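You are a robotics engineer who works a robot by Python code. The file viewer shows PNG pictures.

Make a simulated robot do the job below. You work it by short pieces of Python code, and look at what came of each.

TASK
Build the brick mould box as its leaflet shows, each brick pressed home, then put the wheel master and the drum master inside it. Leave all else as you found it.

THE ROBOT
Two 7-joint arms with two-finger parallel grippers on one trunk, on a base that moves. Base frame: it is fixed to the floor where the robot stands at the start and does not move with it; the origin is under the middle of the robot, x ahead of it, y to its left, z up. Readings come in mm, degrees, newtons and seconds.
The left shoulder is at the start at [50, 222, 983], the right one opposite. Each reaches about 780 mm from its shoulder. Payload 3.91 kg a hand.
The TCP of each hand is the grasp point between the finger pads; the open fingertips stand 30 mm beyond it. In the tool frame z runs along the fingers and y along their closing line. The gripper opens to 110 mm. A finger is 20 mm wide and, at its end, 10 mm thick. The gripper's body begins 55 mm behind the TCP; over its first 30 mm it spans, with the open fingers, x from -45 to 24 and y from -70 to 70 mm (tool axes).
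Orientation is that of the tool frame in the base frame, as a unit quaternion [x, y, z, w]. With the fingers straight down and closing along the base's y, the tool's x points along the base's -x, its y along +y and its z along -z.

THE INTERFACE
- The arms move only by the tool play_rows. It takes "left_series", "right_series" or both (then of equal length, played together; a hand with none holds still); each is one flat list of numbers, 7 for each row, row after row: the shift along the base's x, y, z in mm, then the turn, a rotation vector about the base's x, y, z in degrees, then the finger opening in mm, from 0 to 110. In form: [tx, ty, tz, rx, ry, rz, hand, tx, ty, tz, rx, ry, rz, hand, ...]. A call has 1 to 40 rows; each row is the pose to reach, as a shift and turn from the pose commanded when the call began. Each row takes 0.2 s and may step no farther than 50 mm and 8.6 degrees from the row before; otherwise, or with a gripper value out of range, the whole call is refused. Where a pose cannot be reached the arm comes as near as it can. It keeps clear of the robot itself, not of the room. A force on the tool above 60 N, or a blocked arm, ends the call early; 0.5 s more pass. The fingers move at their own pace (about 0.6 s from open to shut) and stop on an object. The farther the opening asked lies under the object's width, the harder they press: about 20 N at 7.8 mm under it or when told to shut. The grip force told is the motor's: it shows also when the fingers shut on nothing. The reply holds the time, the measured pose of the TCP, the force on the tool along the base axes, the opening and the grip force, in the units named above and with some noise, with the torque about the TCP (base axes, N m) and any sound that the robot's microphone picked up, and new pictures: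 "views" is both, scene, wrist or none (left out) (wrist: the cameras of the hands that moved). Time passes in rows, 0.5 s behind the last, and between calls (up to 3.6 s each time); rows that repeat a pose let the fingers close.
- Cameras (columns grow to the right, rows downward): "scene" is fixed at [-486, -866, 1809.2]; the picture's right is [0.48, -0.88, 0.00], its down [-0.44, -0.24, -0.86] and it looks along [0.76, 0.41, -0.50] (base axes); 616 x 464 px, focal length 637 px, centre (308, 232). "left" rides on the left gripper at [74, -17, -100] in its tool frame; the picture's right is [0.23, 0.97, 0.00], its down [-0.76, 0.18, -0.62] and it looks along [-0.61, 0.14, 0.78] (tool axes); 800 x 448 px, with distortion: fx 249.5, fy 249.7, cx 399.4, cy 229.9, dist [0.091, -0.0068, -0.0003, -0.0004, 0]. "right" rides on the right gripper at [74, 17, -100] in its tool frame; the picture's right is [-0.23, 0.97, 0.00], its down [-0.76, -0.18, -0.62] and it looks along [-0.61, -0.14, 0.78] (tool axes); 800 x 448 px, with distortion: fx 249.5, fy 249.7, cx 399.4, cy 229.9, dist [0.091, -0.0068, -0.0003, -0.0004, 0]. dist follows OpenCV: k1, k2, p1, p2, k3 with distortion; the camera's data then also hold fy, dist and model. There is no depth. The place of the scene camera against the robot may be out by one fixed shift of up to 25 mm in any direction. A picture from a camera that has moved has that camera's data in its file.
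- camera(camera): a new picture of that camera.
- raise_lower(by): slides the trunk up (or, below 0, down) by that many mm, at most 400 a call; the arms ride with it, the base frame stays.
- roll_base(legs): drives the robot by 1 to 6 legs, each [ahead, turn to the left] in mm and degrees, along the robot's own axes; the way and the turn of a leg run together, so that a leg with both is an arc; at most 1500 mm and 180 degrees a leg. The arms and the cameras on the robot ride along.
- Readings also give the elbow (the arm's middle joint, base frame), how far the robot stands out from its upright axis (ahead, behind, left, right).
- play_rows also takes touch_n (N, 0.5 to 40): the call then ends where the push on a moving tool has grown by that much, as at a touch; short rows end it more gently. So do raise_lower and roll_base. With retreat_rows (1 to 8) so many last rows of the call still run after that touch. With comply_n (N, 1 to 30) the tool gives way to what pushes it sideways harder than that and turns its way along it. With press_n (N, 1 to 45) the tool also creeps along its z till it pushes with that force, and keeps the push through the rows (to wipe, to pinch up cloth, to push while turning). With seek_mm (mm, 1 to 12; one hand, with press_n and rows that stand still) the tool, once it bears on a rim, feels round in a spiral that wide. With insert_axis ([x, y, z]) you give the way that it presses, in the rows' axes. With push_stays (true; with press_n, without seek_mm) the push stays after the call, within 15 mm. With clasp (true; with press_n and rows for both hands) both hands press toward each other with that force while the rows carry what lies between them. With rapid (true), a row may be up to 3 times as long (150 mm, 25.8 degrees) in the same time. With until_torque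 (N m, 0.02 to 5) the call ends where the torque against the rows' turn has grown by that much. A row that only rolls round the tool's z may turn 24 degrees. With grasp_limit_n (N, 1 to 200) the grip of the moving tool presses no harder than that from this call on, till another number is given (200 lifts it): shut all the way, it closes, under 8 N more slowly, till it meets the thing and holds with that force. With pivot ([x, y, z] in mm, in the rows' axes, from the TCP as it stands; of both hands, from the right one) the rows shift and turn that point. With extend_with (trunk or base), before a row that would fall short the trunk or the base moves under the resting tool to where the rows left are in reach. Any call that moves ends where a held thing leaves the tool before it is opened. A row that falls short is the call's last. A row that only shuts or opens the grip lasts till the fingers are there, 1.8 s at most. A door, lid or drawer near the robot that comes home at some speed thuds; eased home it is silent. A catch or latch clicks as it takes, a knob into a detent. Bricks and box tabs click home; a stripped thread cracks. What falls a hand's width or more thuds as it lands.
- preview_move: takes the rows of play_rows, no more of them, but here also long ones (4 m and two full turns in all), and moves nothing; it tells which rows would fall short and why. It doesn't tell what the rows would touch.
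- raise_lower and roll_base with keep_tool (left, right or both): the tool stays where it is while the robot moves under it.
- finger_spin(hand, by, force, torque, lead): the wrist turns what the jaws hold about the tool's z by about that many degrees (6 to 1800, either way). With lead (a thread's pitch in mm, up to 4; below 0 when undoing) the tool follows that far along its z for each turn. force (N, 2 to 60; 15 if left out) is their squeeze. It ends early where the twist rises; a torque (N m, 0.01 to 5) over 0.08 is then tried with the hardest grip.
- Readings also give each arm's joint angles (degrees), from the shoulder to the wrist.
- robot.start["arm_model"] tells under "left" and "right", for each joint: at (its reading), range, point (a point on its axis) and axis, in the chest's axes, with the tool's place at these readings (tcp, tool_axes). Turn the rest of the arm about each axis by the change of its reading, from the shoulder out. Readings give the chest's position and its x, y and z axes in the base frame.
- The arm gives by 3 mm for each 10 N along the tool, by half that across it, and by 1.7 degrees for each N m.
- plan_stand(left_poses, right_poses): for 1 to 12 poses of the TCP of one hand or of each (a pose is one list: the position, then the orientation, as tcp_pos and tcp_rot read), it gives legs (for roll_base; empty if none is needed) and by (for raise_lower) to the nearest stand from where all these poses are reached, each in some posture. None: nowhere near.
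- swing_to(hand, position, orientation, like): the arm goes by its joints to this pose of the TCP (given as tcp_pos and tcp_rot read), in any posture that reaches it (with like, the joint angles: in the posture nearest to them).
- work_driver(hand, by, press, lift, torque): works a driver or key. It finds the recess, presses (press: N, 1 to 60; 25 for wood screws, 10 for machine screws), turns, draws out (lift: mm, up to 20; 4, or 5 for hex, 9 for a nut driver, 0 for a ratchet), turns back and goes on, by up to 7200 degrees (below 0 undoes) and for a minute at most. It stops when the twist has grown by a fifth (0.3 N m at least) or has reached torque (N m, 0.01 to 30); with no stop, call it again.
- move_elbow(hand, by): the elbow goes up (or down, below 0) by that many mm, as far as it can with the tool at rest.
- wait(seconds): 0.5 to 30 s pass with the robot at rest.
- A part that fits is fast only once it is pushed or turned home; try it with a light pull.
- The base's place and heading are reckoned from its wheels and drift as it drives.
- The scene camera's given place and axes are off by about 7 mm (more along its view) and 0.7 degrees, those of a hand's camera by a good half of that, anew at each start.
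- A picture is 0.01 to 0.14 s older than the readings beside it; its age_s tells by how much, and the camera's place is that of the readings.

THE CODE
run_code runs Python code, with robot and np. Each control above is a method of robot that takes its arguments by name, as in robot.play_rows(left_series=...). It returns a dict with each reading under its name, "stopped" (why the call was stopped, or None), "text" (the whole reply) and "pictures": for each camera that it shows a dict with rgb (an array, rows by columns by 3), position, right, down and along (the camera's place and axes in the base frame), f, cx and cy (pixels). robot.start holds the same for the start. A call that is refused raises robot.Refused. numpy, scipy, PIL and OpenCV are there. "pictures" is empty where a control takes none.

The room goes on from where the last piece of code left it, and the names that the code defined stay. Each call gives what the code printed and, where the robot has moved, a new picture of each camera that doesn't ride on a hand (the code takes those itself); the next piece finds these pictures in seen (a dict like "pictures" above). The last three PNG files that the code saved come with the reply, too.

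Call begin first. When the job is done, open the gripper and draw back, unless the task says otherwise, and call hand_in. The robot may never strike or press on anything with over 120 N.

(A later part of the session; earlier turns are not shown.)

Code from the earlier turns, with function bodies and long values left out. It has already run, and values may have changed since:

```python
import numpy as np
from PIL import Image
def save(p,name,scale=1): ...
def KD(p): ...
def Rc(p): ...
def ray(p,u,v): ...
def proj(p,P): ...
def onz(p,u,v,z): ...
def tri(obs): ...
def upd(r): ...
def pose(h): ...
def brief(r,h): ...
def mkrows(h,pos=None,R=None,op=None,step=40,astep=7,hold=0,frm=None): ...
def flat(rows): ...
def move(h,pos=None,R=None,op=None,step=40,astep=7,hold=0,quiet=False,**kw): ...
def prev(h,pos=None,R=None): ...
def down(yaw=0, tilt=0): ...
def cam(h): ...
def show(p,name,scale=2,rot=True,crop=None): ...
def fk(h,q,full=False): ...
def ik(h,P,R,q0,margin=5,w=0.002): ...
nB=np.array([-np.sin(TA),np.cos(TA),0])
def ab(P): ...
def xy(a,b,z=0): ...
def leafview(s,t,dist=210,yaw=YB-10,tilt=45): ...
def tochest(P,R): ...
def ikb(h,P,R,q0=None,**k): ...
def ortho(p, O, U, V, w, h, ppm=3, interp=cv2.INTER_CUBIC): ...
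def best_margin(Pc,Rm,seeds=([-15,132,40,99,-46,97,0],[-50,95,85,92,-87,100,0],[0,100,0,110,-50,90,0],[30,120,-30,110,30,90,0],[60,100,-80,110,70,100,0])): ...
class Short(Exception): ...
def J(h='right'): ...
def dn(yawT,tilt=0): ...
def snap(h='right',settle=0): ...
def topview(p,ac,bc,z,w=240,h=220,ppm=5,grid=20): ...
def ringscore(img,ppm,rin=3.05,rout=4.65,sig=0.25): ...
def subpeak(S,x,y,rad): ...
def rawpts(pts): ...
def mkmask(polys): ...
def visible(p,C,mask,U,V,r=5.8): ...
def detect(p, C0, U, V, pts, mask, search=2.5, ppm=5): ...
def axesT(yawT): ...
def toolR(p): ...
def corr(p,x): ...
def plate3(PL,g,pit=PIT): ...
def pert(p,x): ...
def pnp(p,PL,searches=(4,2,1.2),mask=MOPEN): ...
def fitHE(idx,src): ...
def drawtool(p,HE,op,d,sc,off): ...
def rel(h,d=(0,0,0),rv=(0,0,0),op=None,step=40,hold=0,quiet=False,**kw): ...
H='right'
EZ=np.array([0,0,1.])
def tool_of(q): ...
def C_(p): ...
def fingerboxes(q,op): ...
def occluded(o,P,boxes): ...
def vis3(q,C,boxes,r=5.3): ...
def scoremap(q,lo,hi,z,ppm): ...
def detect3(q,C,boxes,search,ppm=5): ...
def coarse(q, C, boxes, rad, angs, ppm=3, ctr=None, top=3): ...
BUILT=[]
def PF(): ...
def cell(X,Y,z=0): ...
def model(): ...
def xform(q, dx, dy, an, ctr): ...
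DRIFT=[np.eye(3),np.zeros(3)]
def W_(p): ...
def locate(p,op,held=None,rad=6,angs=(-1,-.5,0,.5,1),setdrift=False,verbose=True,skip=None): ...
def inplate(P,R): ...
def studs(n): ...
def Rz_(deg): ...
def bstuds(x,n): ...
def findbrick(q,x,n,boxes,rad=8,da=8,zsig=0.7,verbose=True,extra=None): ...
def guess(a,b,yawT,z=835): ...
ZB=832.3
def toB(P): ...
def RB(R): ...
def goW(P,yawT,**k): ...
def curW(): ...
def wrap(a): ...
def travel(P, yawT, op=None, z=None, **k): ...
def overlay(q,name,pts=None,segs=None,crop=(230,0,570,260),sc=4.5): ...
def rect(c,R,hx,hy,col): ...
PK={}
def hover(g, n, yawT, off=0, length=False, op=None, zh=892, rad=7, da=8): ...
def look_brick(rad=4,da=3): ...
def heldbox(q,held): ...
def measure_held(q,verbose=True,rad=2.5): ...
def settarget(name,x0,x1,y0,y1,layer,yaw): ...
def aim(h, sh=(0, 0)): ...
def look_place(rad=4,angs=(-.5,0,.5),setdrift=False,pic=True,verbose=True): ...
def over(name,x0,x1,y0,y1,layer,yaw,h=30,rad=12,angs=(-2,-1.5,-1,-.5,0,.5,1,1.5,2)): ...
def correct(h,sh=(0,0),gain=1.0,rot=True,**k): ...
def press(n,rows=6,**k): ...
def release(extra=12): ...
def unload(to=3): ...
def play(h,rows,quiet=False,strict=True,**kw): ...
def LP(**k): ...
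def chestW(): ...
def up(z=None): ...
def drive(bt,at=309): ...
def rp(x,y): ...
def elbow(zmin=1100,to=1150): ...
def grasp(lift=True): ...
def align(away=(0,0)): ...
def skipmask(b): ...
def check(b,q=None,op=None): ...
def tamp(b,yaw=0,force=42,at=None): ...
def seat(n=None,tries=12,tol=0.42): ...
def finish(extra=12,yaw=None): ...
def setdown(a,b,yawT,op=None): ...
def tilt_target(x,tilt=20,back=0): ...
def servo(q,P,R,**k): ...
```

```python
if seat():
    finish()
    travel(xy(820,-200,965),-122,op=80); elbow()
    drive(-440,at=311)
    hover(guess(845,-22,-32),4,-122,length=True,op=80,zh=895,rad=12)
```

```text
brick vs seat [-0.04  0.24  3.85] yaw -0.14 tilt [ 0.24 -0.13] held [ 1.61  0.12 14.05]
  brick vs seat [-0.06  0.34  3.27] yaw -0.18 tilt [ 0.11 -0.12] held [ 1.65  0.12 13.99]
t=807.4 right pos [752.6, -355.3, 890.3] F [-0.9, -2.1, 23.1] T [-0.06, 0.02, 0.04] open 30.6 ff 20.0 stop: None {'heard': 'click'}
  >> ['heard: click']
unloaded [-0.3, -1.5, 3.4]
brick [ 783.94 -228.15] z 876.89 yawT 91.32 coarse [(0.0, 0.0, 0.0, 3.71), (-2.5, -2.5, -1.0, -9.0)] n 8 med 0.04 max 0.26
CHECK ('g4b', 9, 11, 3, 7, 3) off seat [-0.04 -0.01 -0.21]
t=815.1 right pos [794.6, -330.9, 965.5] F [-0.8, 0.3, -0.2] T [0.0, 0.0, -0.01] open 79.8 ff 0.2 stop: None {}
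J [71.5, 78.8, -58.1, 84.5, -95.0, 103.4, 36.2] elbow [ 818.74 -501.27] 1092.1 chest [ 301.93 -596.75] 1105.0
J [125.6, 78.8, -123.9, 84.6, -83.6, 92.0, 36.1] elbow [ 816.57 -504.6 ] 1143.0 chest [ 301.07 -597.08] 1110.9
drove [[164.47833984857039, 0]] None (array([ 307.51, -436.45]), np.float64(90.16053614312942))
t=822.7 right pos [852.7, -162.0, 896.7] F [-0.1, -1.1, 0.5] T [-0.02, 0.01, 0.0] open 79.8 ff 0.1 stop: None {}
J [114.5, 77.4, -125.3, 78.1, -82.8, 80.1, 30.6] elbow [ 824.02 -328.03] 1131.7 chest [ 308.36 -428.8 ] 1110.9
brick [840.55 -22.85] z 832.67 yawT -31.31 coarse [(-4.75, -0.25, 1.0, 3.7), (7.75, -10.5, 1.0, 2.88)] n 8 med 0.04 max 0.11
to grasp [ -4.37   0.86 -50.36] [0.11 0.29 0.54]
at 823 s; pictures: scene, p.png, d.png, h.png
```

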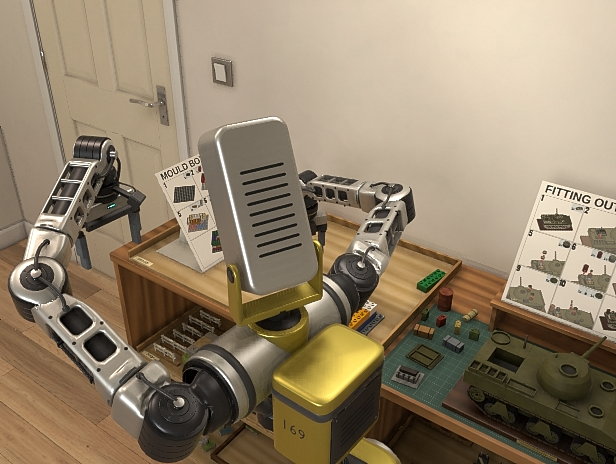

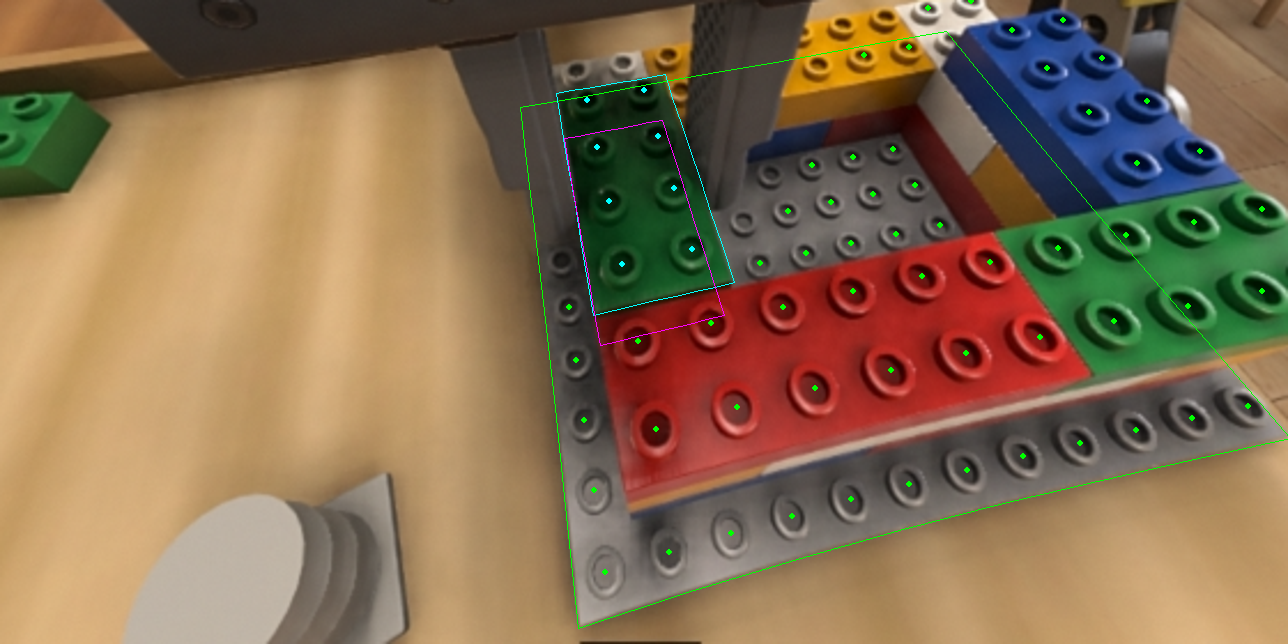

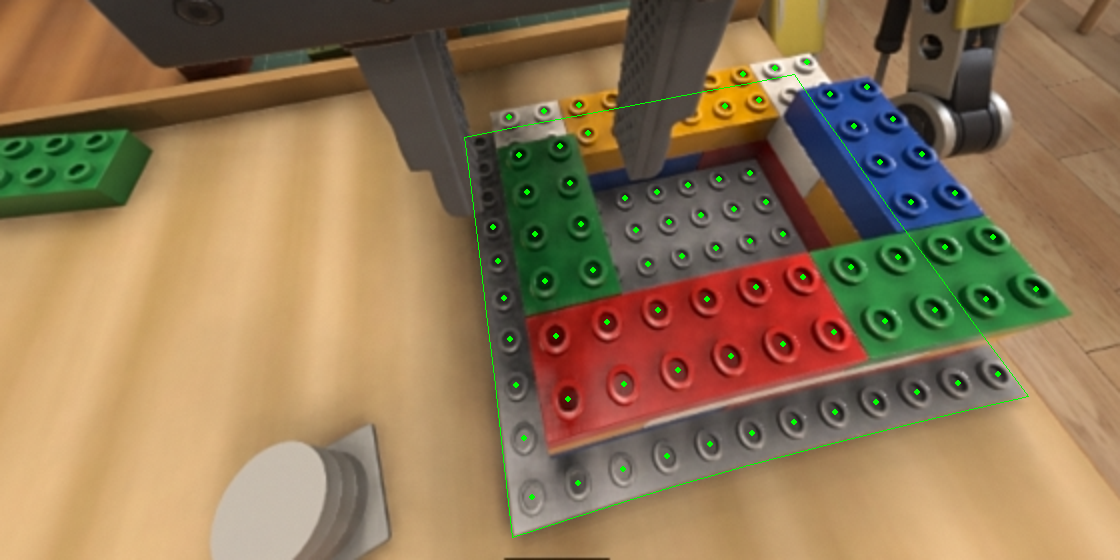

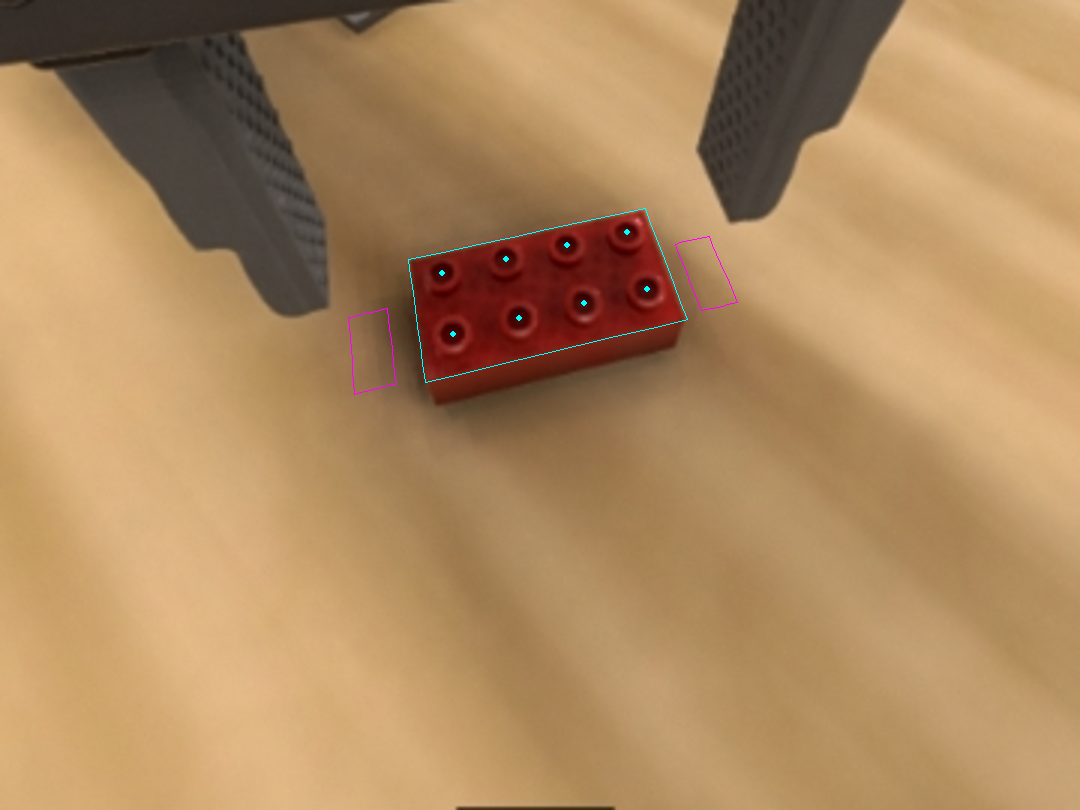

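```python
PK['dz']=13.6
grasp()
travel(xy(790,-100,965),-90); elbow()
drive(-610,at=311)
over('r4a',7,11,1,3,3,-90,h=36,rad=12); align((0,-1))
if seat(): finish()
```

```text
brick [839.8  -24.02] z 832.89 yawT -31.31 coarse [(-1.0, -1.25, 0.0, 3.91), (-3.0, -3.0, -2.0, -9.0)] n 8 med 0.04 max 0.12
to grasp [ -0.11  -0.24 -49.93] [-0.16 -0.43 -0.02]
brick [839.78 -23.6 ] z 832.31 yawT -31.17 coarse [(0.0, 0.5, 0.0, 3.51), (-3.0, -3.0, -2.0, -9.0)] n 8 med 0.04 max 0.10
to grasp [ -0.25  -0.27 -15.02] [ 0.18 -0.2   0.11]
t=825.5 right pos [845.7, -162.3, 845.5] F [-0.1, 0.5, 0.3] T [0.02, -0.02, 0.01] open 79.8 ff 0.0 stop: None {}
t=826.9 right pos [845.8, -162.3, 845.4] F [-0.2, 0.3, 0.9] T [-0.01, 0.0, -0.05] open 62.3 ff 19.0 stop: None {}
brick [838.86 -21.82] z 876.26 yawT -31.68 coarse [(0.25, 0.25, 0.0, 3.51), (-2.5, -2.5, -2.0, -9.0)] n 8 med 0.09 max 0.21
held in tool [ 0.19  0.05 13.63] yaw 89.78
t=831.5 right pos [782.9, -228.8, 964.4] F [0.9, -0.8, -1.3] T [0.01, -0.02, 0.02] open 62.3 ff 19.4 stop: None {}
J [118.4, 93.8, -108.5, 105.2, -89.1, 99.9, 12.1] elbow [ 832.56 -404.58] 1103.5 chest [ 308.36 -428.8 ] 1110.3
drove [[0, 1.0150741062758186], [-173.94346236310577, 0]] None (array([ 312.84, -611.49]), np.float64(91.12146399071355))
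t=836.6 right pos [732.2, -397.9, 926.0] F [-0.6, -0.8, 0.1] T [0.0, 0.01, 0.0] open 62.3 ff 18.5 stop: None {}
J [113.8, 95.4, -110.8, 109.9, -91.0, 93.4, 14.2] elbow [ 826.09 -576.58] 1100.7 chest [ 304.44 -604.69] 1109.5
plate: coarse [(0.0, 0.33, 0.0, 4.2), (7.33, -0.33, 0.0, 1.52)] n 50 med 0.08 bad 0
drift [-5.56 18.43  0.76] 3.07
  brick vs seat [ 3.08  0.47 35.95] yaw 0.37 tilt [0.03 0.08] held [ 0.31  0.14 13.6 ]
  brick vs seat [ 0.38 -3.63 26.53] yaw 0.37 tilt [0.04 0.06] held [ 0.31  0.14 13.59]
  brick vs seat [-1.05 -3.46 11.53] yaw -0.16 tilt [-0.02  0.07] held [ 0.3   0.14 13.61]
  brick vs seat [0.22 0.02 8.52] yaw -0.16 tilt [0.01 0.07] held [ 0.29  0.14 13.62]
  brick vs seat [-1.02  0.1   4.38] yaw -0.21 tilt [0.02 0.03] held [ 0.3   0.14 13.59]
  brick vs seat [0.13 0.18 3.38] yaw 0.04 tilt [0.03 0.05] held [ 0.28  0.12 13.62]
  brick vs seat [0.07 0.16 3.14] yaw -0.01 tilt [ 0.12 -0.13] held [ 0.28  0.14 13.61]
t=847.6 right pos [730.1, -397.6, 889.4] F [0.8, -3.7, 23.3] T [-0.09, 0.06, -0.03] open 62.4 ff 19.6 stop: None {}
unloaded [0.8, 1.6, 3.3]
brick [ 769.22 -275.83] z 877.73 yawT 1.27 coarse [(0.0, 0.5, 0.0, 4.18), (-2.5, -2.5, -1.0, -9.0)] n 8 med 0.04 max 0.20
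CHECK ('r4a', 7, 11, 1, 3, 3) off seat [0.07 0.68 0.63]
to tamp [ -1.04  -0.86 -10.5 ]
t=858.3 right pos [729.6, -398.6, 907.1] F [3.1, -8.5, 42.1] T [-0.39, 0.09, -0.01] open 0.0 ff 14.0 stop: None {'heard': 'click'}
  >> ['heard: click']
unloaded [-0.1, 1.4, 2.7]
brick [ 769.2  -276.32] z 877.21 yawT 1.34 coarse [(0.0, 0.25, 0.0, 4.15), (-2.5, -2.5, -1.0, -9.0)] n 8 med 0.03 max 0.11
CHECK ('r4a', 7, 11, 1, 3, 3) off seat [0.05 0.19 0.11]
tamp (True, array([0.05, 0.19, 0.11]))
at 863 s; pictures: scene, h.png, p.png, d.png
```

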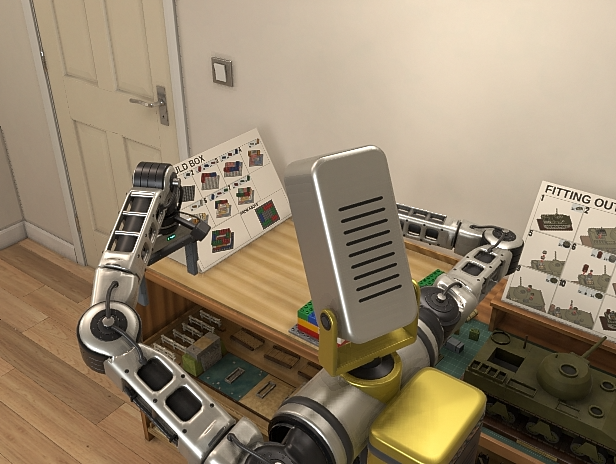

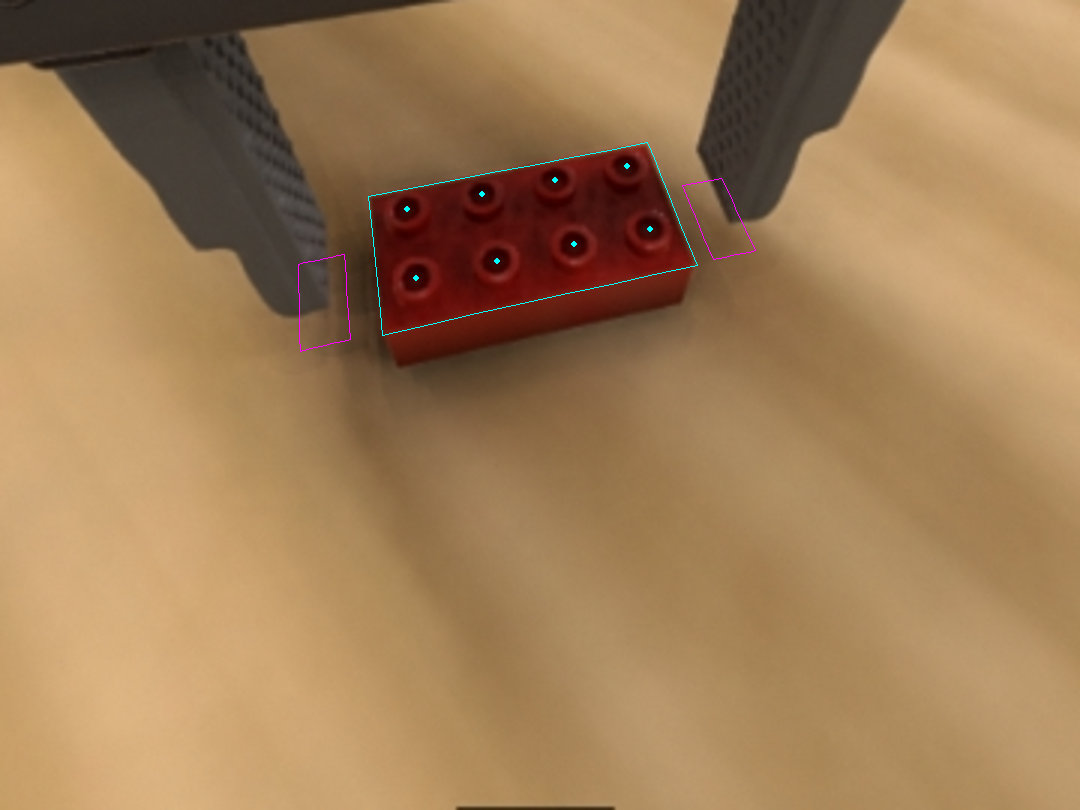

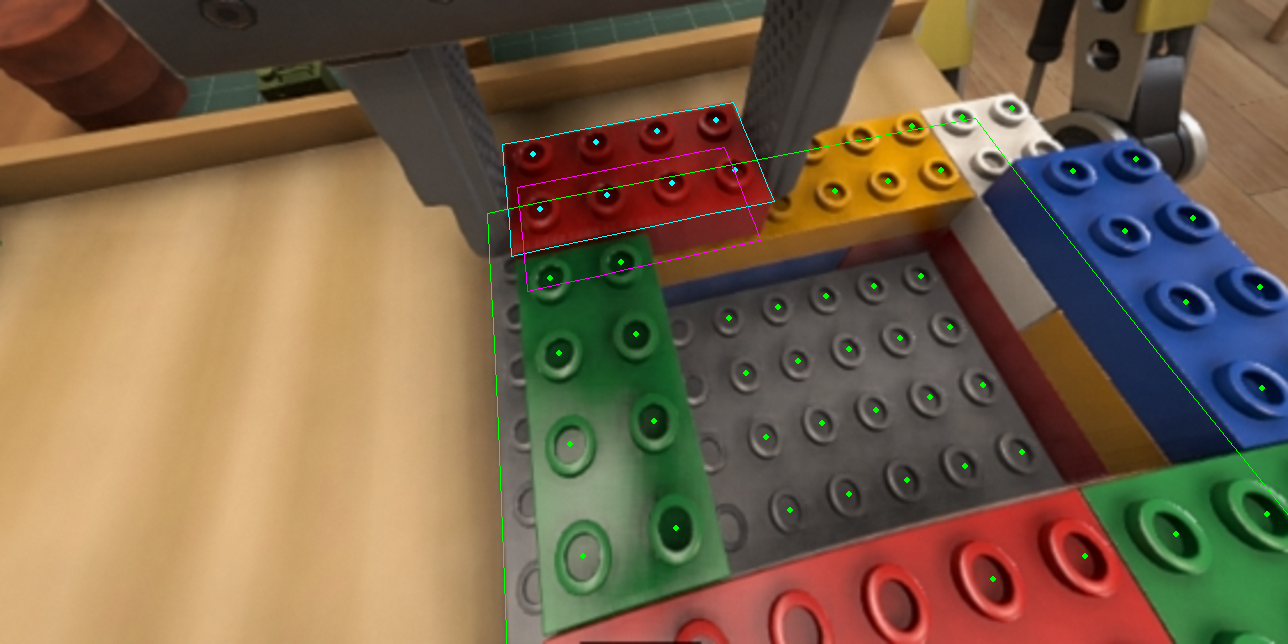

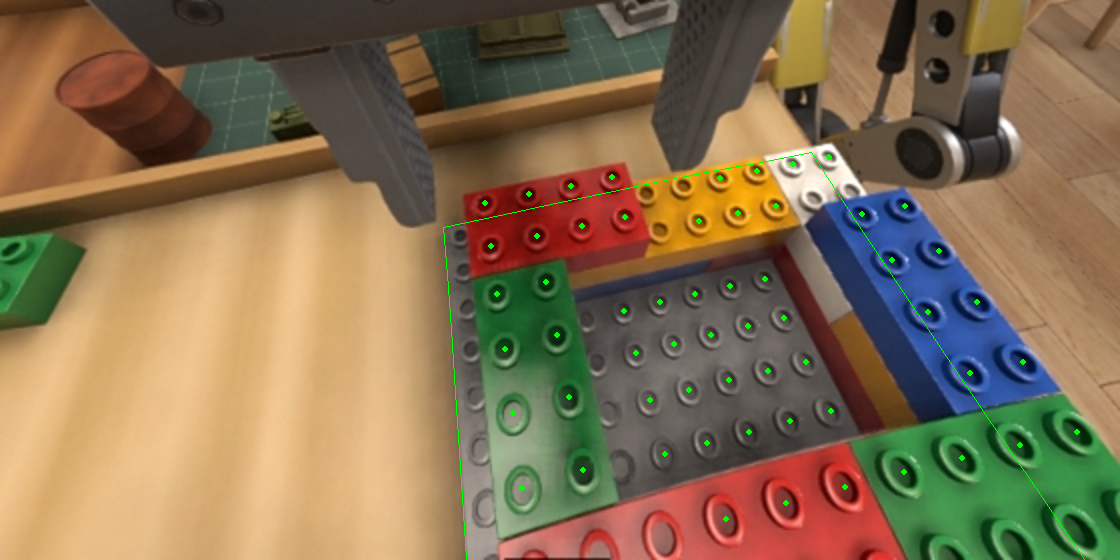

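```python
hover(guess(1023,-325,-6.5),6,-96.5,off=-3,length=True,op=109,zh=910,rad=7)
```

```text
t=867.0 right pos [968.4, -493.0, 908.5] F [-0.3, 0.4, 0.4] T [-0.01, 0.0, 0.0] open 109.4 ff 0.0 stop: None {}
J [97.5, 92.2, -98.8, 53.9, -89.4, 88.8, -30.3] elbow [ 828.55 -562.91] 1104.8 chest [ 304.33 -604.6 ] 1107.0
brick [1024.96 -323.19] z 832.92 yawT -5.90 coarse [(2.0, 1.25, 1.0, 3.68), (-0.75, -6.25, -8.0, 1.32)] n 12 med 0.04 max 0.11
to grasp [  2.86   3.02 -62.36] [-0.1   0.03  0.57]
at 867 s; pictures: scene, h.png
```

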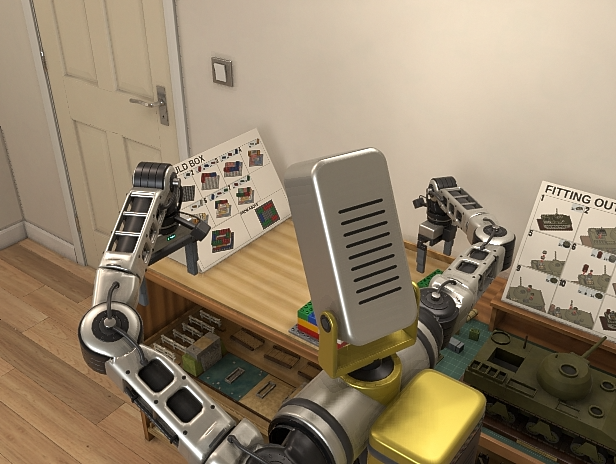

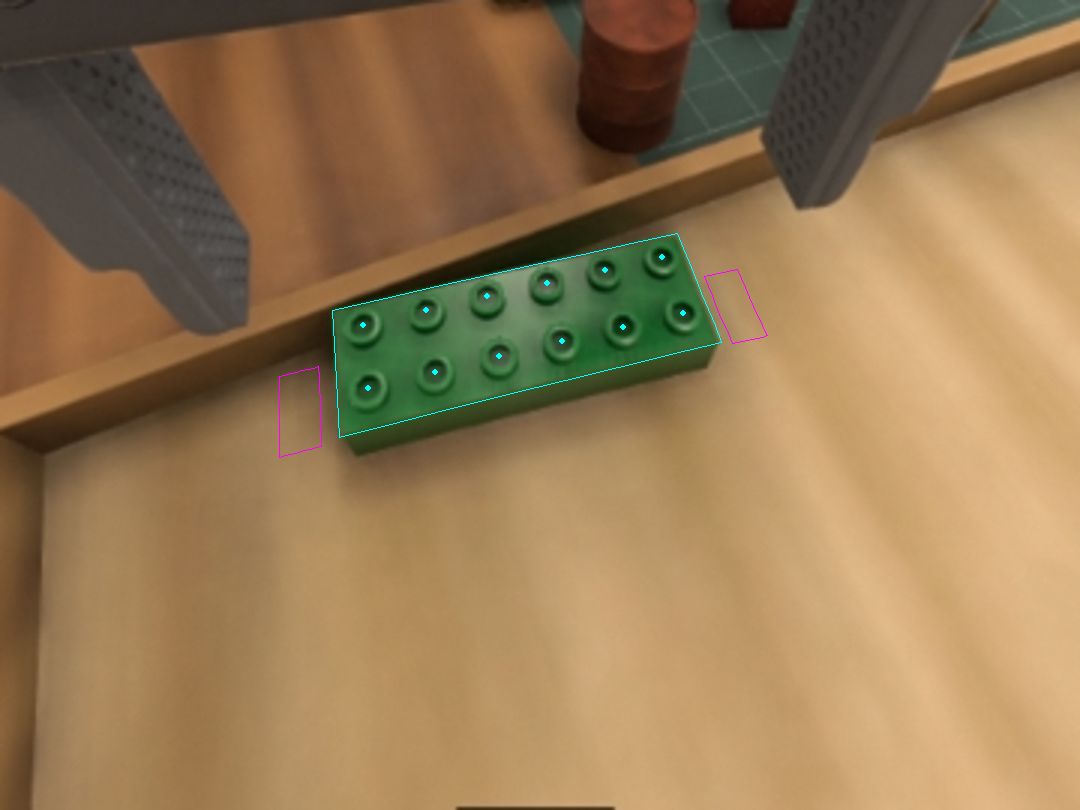

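```python
PK['mid']=20; PK['dz']=13.2
grasp(lift=False)
rel(H,DRIFT[0].T@(3*nB+3*EZ)); rel(H,DRIFT[0].T@(3*nB+42*EZ),step=10)
setdown(950,-262,-96,op=110)
hover(guess(950,-265,-6),6,-6,op=48,zh=895,rad=7)
```

```text
brick [1024.93 -323.12] z 833.62 yawT -5.98 coarse [(-0.25, -0.5, 0.0, 3.87), (-3.0, -3.0, -2.0, -9.0)] n 11 med 0.07 max 0.59
to grasp [ -0.29  -0.52 -62.93] [-0.12 -0.06  0.03]
brick [1024.31 -323.32] z 832.85 yawT -5.93 coarse [(-0.75, -0.5, 0.0, 3.95), (-3.0, -3.0, -2.0, -9.0)] n 12 med 0.07 max 0.20
to grasp [  1.33  -0.14 -19.31] [-0.11 -0.06  0.09]
t=870.1 right pos [972.3, -489.2, 846.5] F [-0.4, 1.3, 0.4] T [-0.01, 0.01, 0.01] open 109.4 ff 0.1 stop: None {}
t=871.5 right pos [972.4, -489.4, 846.5] F [-0.3, 0.5, 0.4] T [-0.01, 0.0, -0.05] open 94.7 ff 18.9 stop: None {}
t=872.0 right pos [974.9, -487.5, 849.3] F [-0.9, 0.6, 0.1] T [-0.01, 0.0, 0.03] open 94.7 ff 19.2 stop: None {}
t=873.5 right pos [974.0, -485.0, 889.4] F [-0.4, -0.4, -0.2] T [-0.02, 0.0, 0.03] open 94.7 ff 19.7 stop: None {}
t=876.5 right pos [910.3, -419.0, 864.5] F [0.3, -0.1, -0.2] T [0.03, 0.02, 0.04] open 94.7 ff 18.8 stop: None {}
J [87.2, 87.9, -97.8, 66.1, -85.7, 80.3, -14.8] elbow [ 822.65 -543.54] 1102.6 chest [ 304.33 -604.6 ] 1107.0
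t=886.6 right pos [907.7, -421.6, 892.9] F [0.0, -0.5, 0.7] T [-0.02, -0.01, -0.02] open 47.8 ff 0.1 stop: None {}
J [82.0, 89.2, -86.5, 67.9, -88.4, 86.1, -104.0] elbow [ 826.36 -547.77] 1107.2 chest [ 304.33 -604.6 ] 1107.0
brick [ 950.42 -265.2 ] z 832.36 yawT -5.79 coarse [(0.5, -0.25, 0.0, 4.09), (-6.75, 1.25, 0.0, 1.41)] n 12 med 0.04 max 0.13
to grasp [  0.98  -0.72 -48.19] [ 0.27 -0.16  0.13]
at 887 s; pictures: scene, h.png
```

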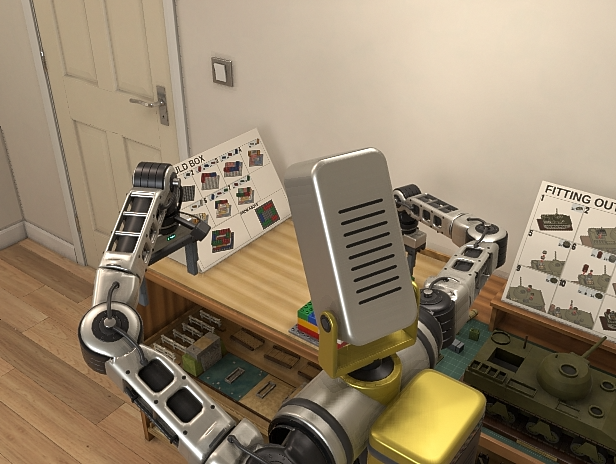

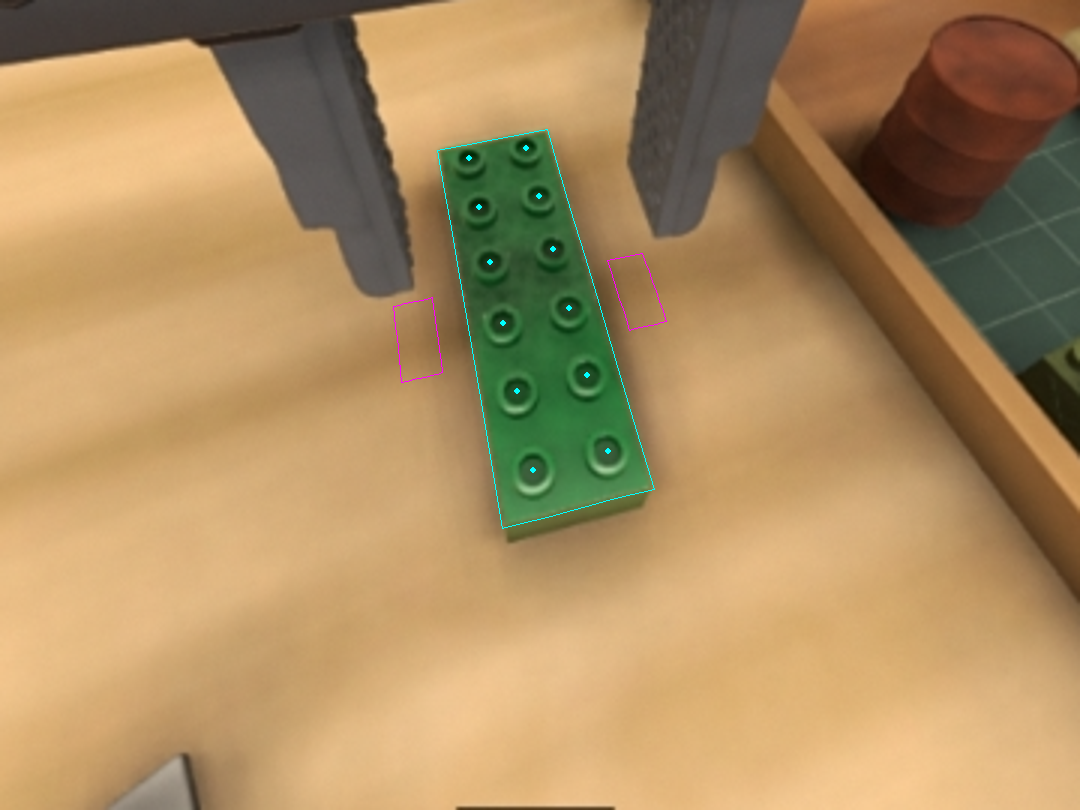

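```python
PK['off']=2; PK['mid']=14; look_brick(3,2)
grasp()
over('g6',1,7,1,3,3,0,h=36,rad=8); align((-0.85,-1))
```

```text
brick [ 950.42 -265.2 ] z 832.36 yawT -5.79 coarse [(0.0, 0.0, 0.0, 4.12), (-3.0, -3.0, -2.0, -9.0)] n 12 med 0.04 max 0.12
to grasp [  2.89  -1.3  -48.18] [ 0.27 -0.16  0.13]
brick [ 950.62 -264.89] z 832.91 yawT -5.81 coarse [(0.5, 0.25, 0.0, 3.95), (-3.0, -3.0, -2.0, -9.0)] n 12 med 0.05 max 0.16
to grasp [ -0.65   0.86 -48.35] [-0.47  0.04  0.19]
brick [ 950.34 -265.05] z 832.75 yawT -5.73 coarse [(0.0, -0.25, 0.0, 4.09), (-3.0, -3.0, -2.0, -9.0)] n 12 med 0.05 max 0.20
to grasp [ -0.15  -0.76 -13.73] [-0.02  0.24  0.24]
t=889.2 right pos [911.1, -423.2, 846.8] F [0.1, -0.4, 0.0] T [0.03, -0.01, 0.0] open 47.8 ff 0.0 stop: None {}
t=890.6 right pos [910.8, -423.2, 845.6] F [-0.1, -0.7, -0.6] T [0.01, 0.0, 0.01] open 30.7 ff 18.9 stop: None {}
brick [ 951.27 -264.31] z 878.63 yawT -5.81 coarse [(-0.5, 0.5, 0.0, 3.94), (-2.5, -2.5, -2.0, -9.0)] n 12 med 0.06 max 0.15
held in tool [ 2.25  0.22 13.64] yaw -0.27
t=895.8 right pos [653.8, -387.1, 927.1] F [0.0, 0.6, -0.2] T [0.01, 0.04, 0.01] open 30.7 ff 18.8 stop: None {}
J [77.2, 90.0, -75.1, 121.9, -89.2, 92.1, -58.6] elbow [ 825.39 -548.81] 1105.9 chest [ 304.34 -604.7 ] 1107.0
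plate: coarse [(0.0, 0.67, 0.0, 3.7), (-7.33, -0.67, 0.0, 1.46)] n 42 med 0.05 bad 0
drift [-5.36 14.6  -0.31] 3.25
  brick vs seat [ 2.16 -1.22 35.76] yaw 0.10 tilt [ 0.04 -0.43] held [ 2.24  0.24 13.6 ]
  brick vs seat [-2.74 -3.03 26.33] yaw 0.15 tilt [-0.21 -0.01] held [ 2.02  0.19 14.02]
  brick vs seat [-2.04 -2.99 10.59] yaw -0.28 tilt [0.13 0.23] held [ 1.88  0.15 14.29]
  brick vs seat [-0.09  0.04  9.05] yaw 0.36 tilt [0.09 0.16] held [ 1.93  0.17 14.19]
  brick vs seat [-0.68 -0.88  7.61] yaw -0.13 tilt [0.11 0.13] held [ 1.93  0.17 14.19]
at 900 s; pictures: scene, h.png, p.png
```

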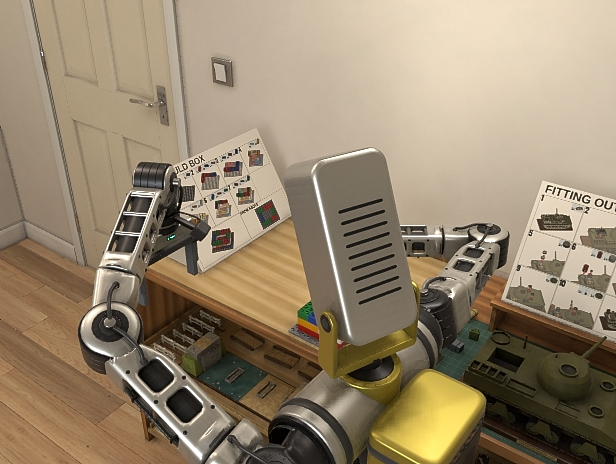

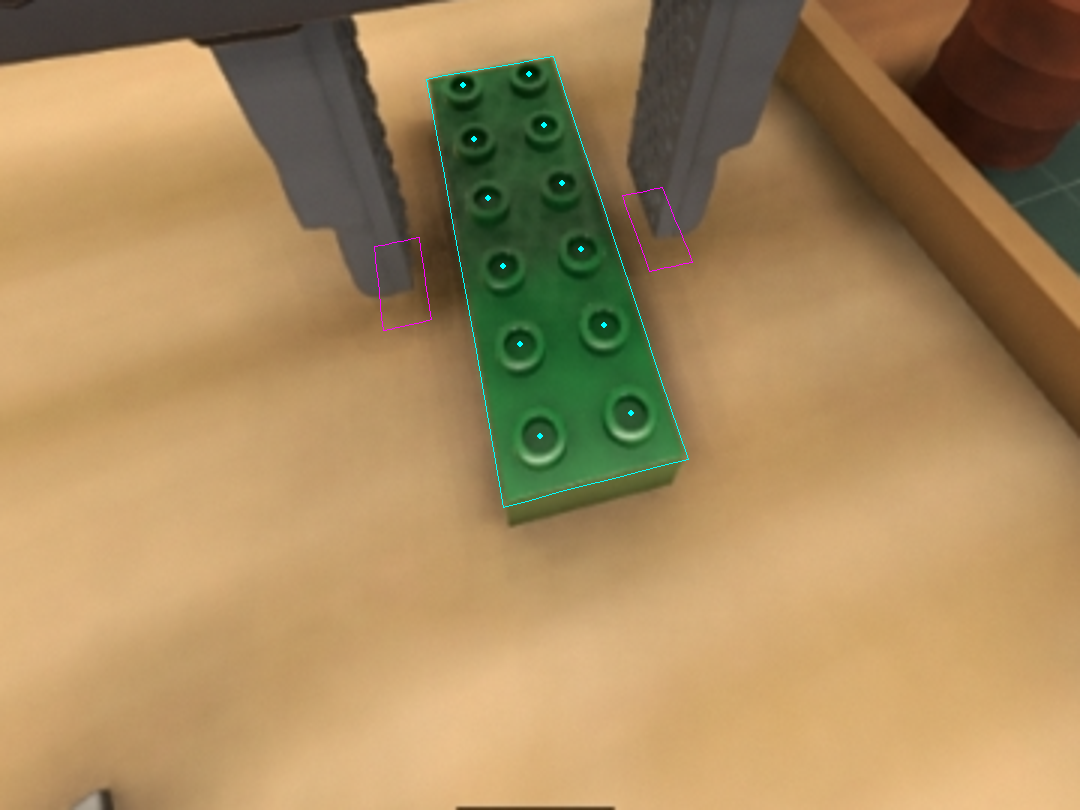

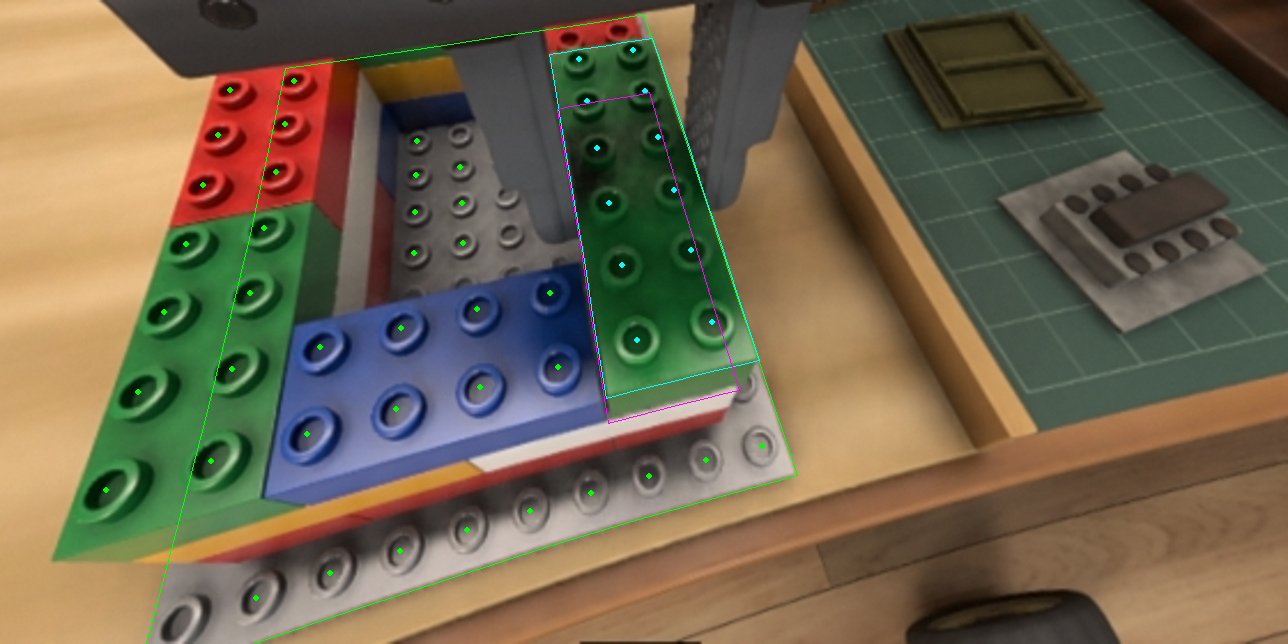

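```python
if seat():
    finish()
    travel(xy(720,-250,985),-90,op=110); elbow()
    pa=snap(); qa=locate(pa,110,setdrift=True); show(pa,'a.png'); topview(qa,720,-230,872.6,w=230,h=190,ppm=4).save('b.png')
    for b in BUILT[-6:]: check(b,qa,110)
```

```text
brick vs seat [ 0.16 -0.05  3.44] yaw -0.02 tilt [0.15 0.1 ] held [ 1.95  0.18 14.13]
  brick vs seat [ 0.1  -0.07  3.11] yaw -0.03 tilt [0.23 0.09] held [ 1.98  0.18 14.09]
t=903.8 right pos [651.2, -384.0, 894.1] F [0.6, -4.0, 20.3] T [-0.13, -0.02, 0.02] open 30.7 ff 19.2 stop: None {}
unloaded [-1.6, 2.6, 3.6]
brick [ 689.27 -278.44] z 879.84 yawT 1.40 coarse [(1.25, -0.25, 0.0, 3.65), (-2.5, -2.5, -1.0, -9.0)] n 12 med 0.04 max 0.14
CHECK ('g6', 1, 7, 1, 3, 3) off seat [0.09 0.03 2.74]
to tamp [-0.77  0.08 -9.04]
t=913.0 right pos [649.8, -385.1, 908.5] F [1.3, -5.6, 41.2] T [-0.37, 0.1, 0.0] open 0.1 ff 15.4 stop: None {'heard': 'click'}
  >> ['heard: click']
unloaded [0.0, -0.5, 2.6]
brick [ 689.28 -278.47] z 876.77 yawT 1.42 coarse [(0.0, 0.0, 0.0, 4.17), (-2.5, -2.5, -1.0, -9.0)] n 12 med 0.04 max 0.13
CHECK ('g6', 1, 7, 1, 3, 3) off seat [ 0.1  -0.01 -0.33]
tamp (True, array([ 0.1 , -0.01, -0.33]))
t=923.5 right pos [684.3, -362.7, 983.4] F [0.5, 0.4, 0.5] T [-0.05, 0.05, -0.03] open 110.1 ff 0.1 stop: None {}
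J [76.4, 85.3, -62.5, 111.2, -85.9, 103.4, 27.3] elbow [ 825.6  -526.88] 1107.4 chest [ 304.12 -604.53] 1106.8
plate: coarse [(-0.33, -0.67, -0.5, 3.38), (-6.0, -6.0, -1.0, -9.0)] n 75 med 0.07 bad 1
drift [-6.63 15.63 -0.29] 3.61
brick [ 670.77 -182.91] z 876.79 yawT 1.51 coarse [(0.0, 0.0, 0.0, 5.38), (-2.5, -2.5, -1.0, -9.0)] n 8 med 0.03 max 0.08
CHECK ('g4', 1, 5, 7, 9, 3) off seat [-0.07 -0.02 -0.31]
brick [ 750.77 -180.95] z 878.49 yawT 1.44 coarse [(0.0, 0.0, 0.0, 3.48), (-2.5, -2.5, -1.0, -9.0)] n 8 med 0.09 max 0.32
CHECK ('r6b', 5, 11, 7, 9, 3) off seat [-0.05 -0.02  1.39]
brick [ 656.  -231.2] z 877.12 yawT 91.30 coarse [(0.0, 0.0, 0.0, 4.55), (-2.5, -2.5, -1.0, -9.0)] n 8 med 0.03 max 0.10
CHECK ('b4a', 1, 3, 3, 7, 3) off seat [-0.02  0.06  0.02]
brick [ 784.05 -228.17] z 877.09 yawT 91.33 coarse [(0.0, 0.0, 0.0, 4.37), (-2.5, -2.5, -1.0, -9.0)] n 8 med 0.06 max 0.18
CHECK ('g4b', 9, 11, 3, 7, 3) off seat [ 0.06 -0.04 -0.01]
brick [ 769.17 -276.25] z 877.45 yawT 1.29 coarse [(0.0, 0.0, 0.0, 3.78), (-2.5, -2.5, -1.0, -9.0)] n 7 med 0.05 max 0.10
CHECK ('r4a', 7, 11, 1, 3, 3) off seat [0.01 0.26 0.35]
brick [ 689.07 -278.67] z 876.60 yawT 1.33 coarse [(0.0, 0.0, 0.0, 3.74), (-2.5, -2.5, -1.0, -9.0)] n 12 med 0.06 max 0.15
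CHECK ('g6', 1, 7, 1, 3, 3) off seat [-0.12 -0.2  -0.5 ]
at 924 s; pictures: scene, d.png, a.png, b.png
```

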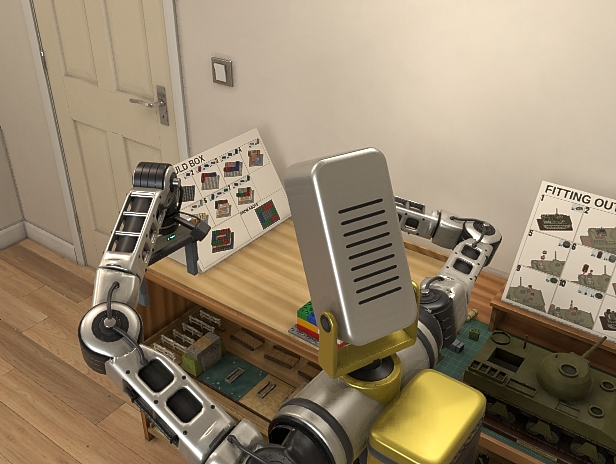

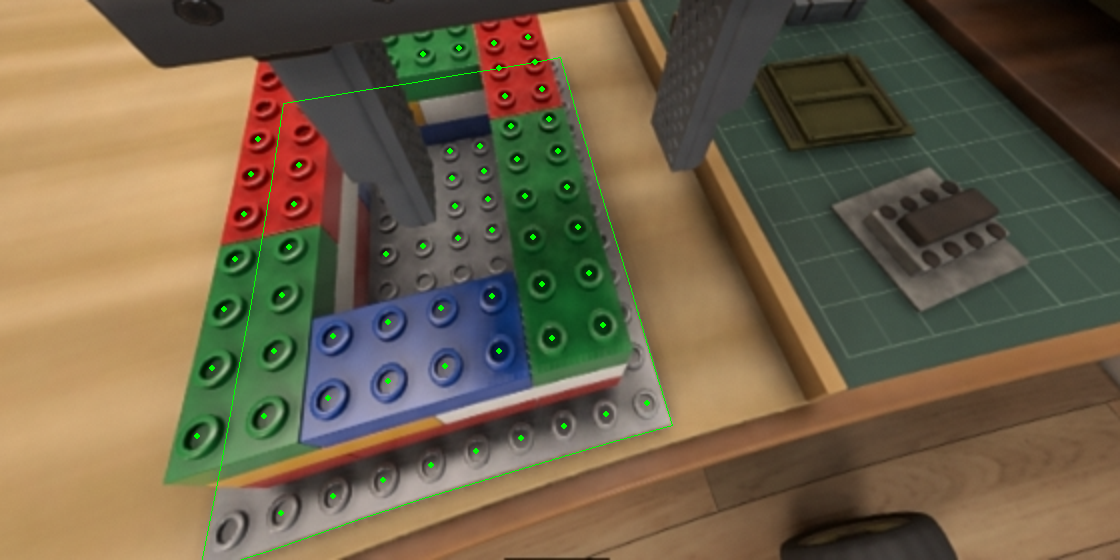

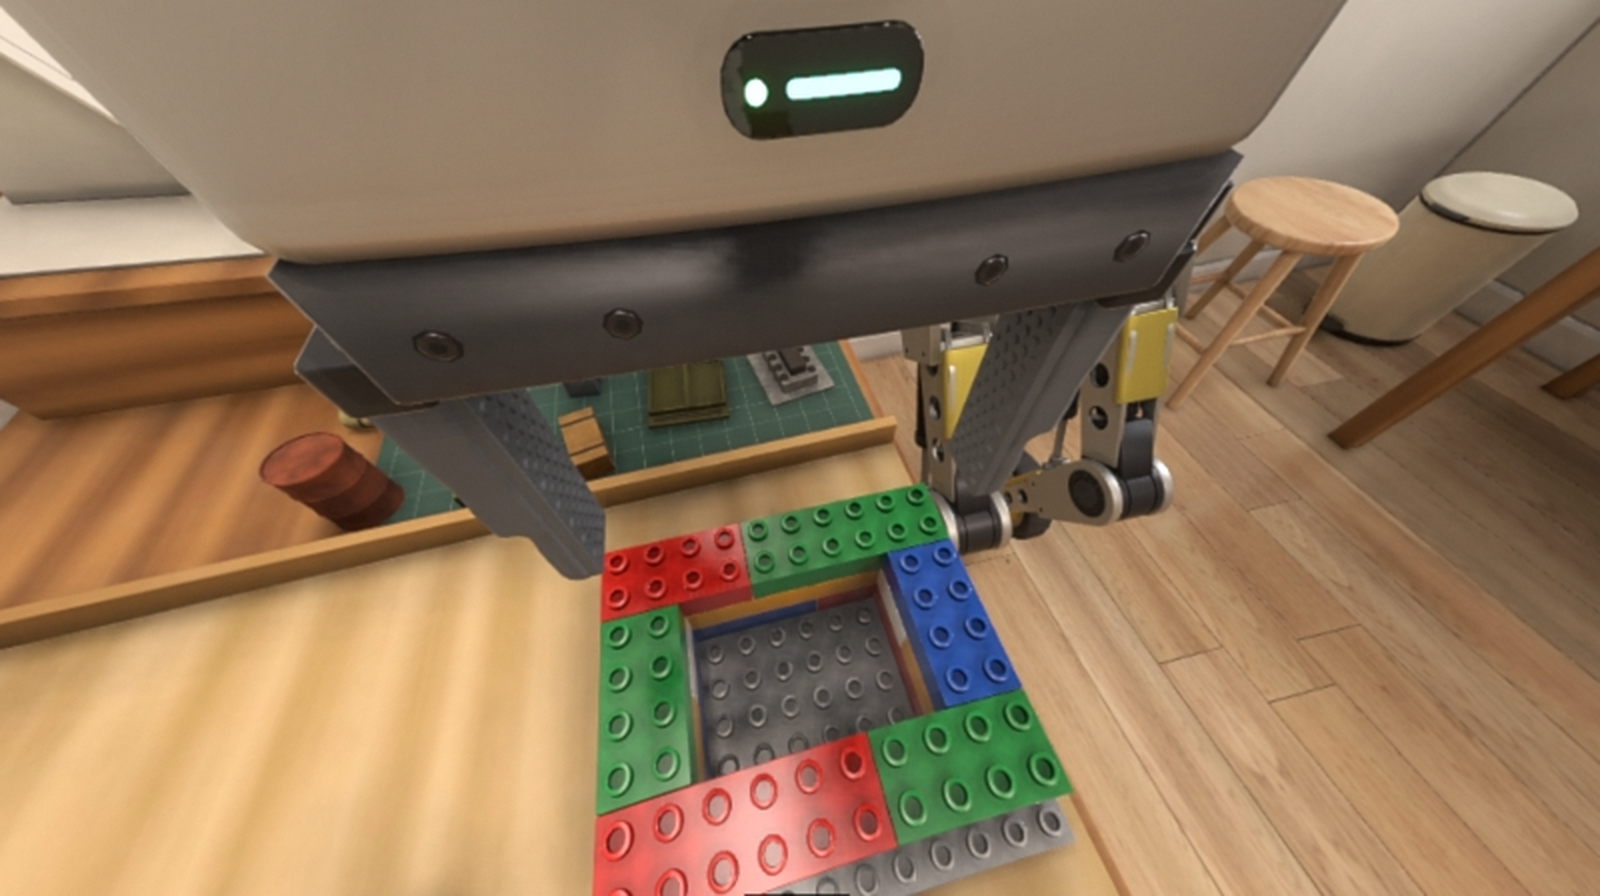

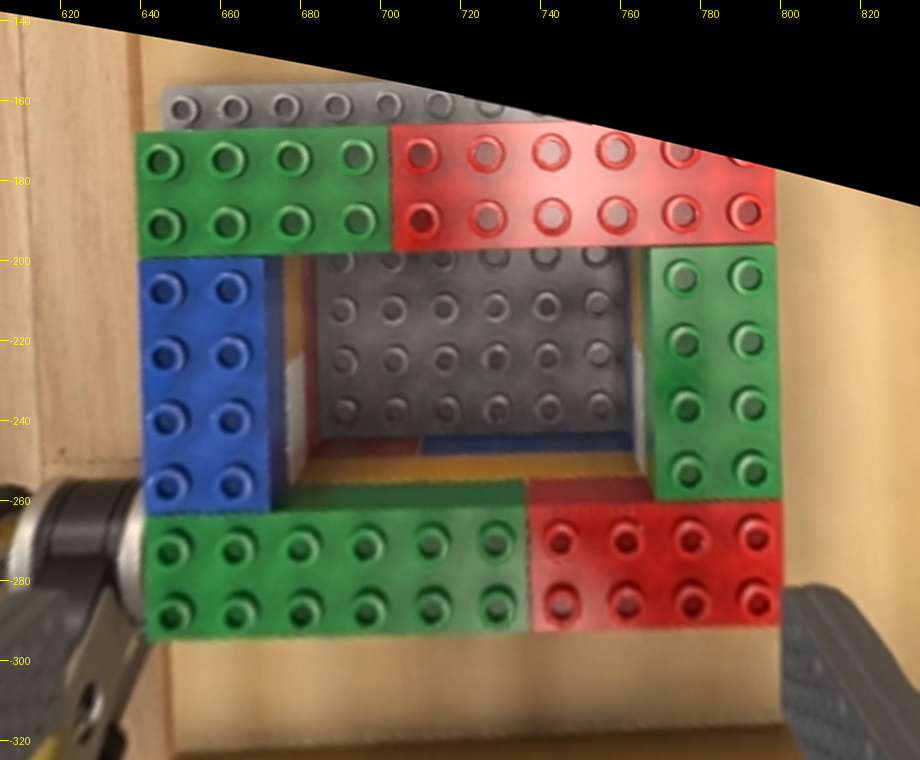

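```python
q0=C_(pa); Pt,Rt=tool_of(q0)
for pt in((275,262),(1240,152),(400,402),(1160,288),(1340,5),(5,5)):
    o,d=ray(q0,*rp(*pt)); o=Rt.T@(o-Pt); d=Rt.T@d; print(pt,o+d*(24-o[0])/d[0])
travel(xy(850,-170,935),0,op=110); pd1=snap(); qd1=W_(pd1)
travel(xy(866,-160,935),-90,op=110); pd2=snap(); qd2=W_(pd2)
def zoom(q,P,name,half=60,sc=8):
    u,v=np.round(proj(q,P)[0]).astype(int); x0=max(0,u-half); y0=max(0,v-half)
    a=q['rgb'][y0:y0+2*half,x0:x0+2*half]; im=Image.fromarray(a).resize((a.shape[1]*sc,a.shape[0]*sc),Image.BICUBIC); im.save(name)
    return lambda x,y:(x0+x/sc-.5,y0+y/sc-.5)
z1=zoom(qd1,xy(866,-168,832),'a.png'); z2=zoom(qd2,xy(866,-168,832),'b.png')
```

```text
(275, 262) [ 24.    53.03 -76.97]
(1240, 152) [ 24.   -52.6  -76.19]
(400, 402) [ 24.    54.15 -57.68]
(1160, 288) [ 24.   -54.99 -56.62]
(1340, 5) [ 24.   -52.37 -89.26]
(5, 5) [ 24.    53.67 -94.64]
t=927.8 right pos [828.7, -308.6, 935.0] F [0.4, 0.4, 0.8] T [-0.04, -0.02, -0.02] open 110.1 ff 0.1 stop: None {}
J [72.9, 74.2, -64.0, 71.8, -97.6, 97.4, -92.1] elbow [ 813.69 -475.62] 1088.9 chest [ 303.62 -604.6 ] 1110.1
t=932.3 right pos [845.9, -303.4, 934.5] F [0.9, -0.7, -0.1] T [-0.03, -0.01, 0.01] open 110.1 ff 0.0 stop: None {}
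J [74.7, 71.2, -64.0, 64.1, -99.3, 98.3, -7.2] elbow [ 809.81 -461.42] 1087.0 chest [ 303.01 -604.58] 1110.0
at 932 s; pictures: scene, a.png, b.png
```

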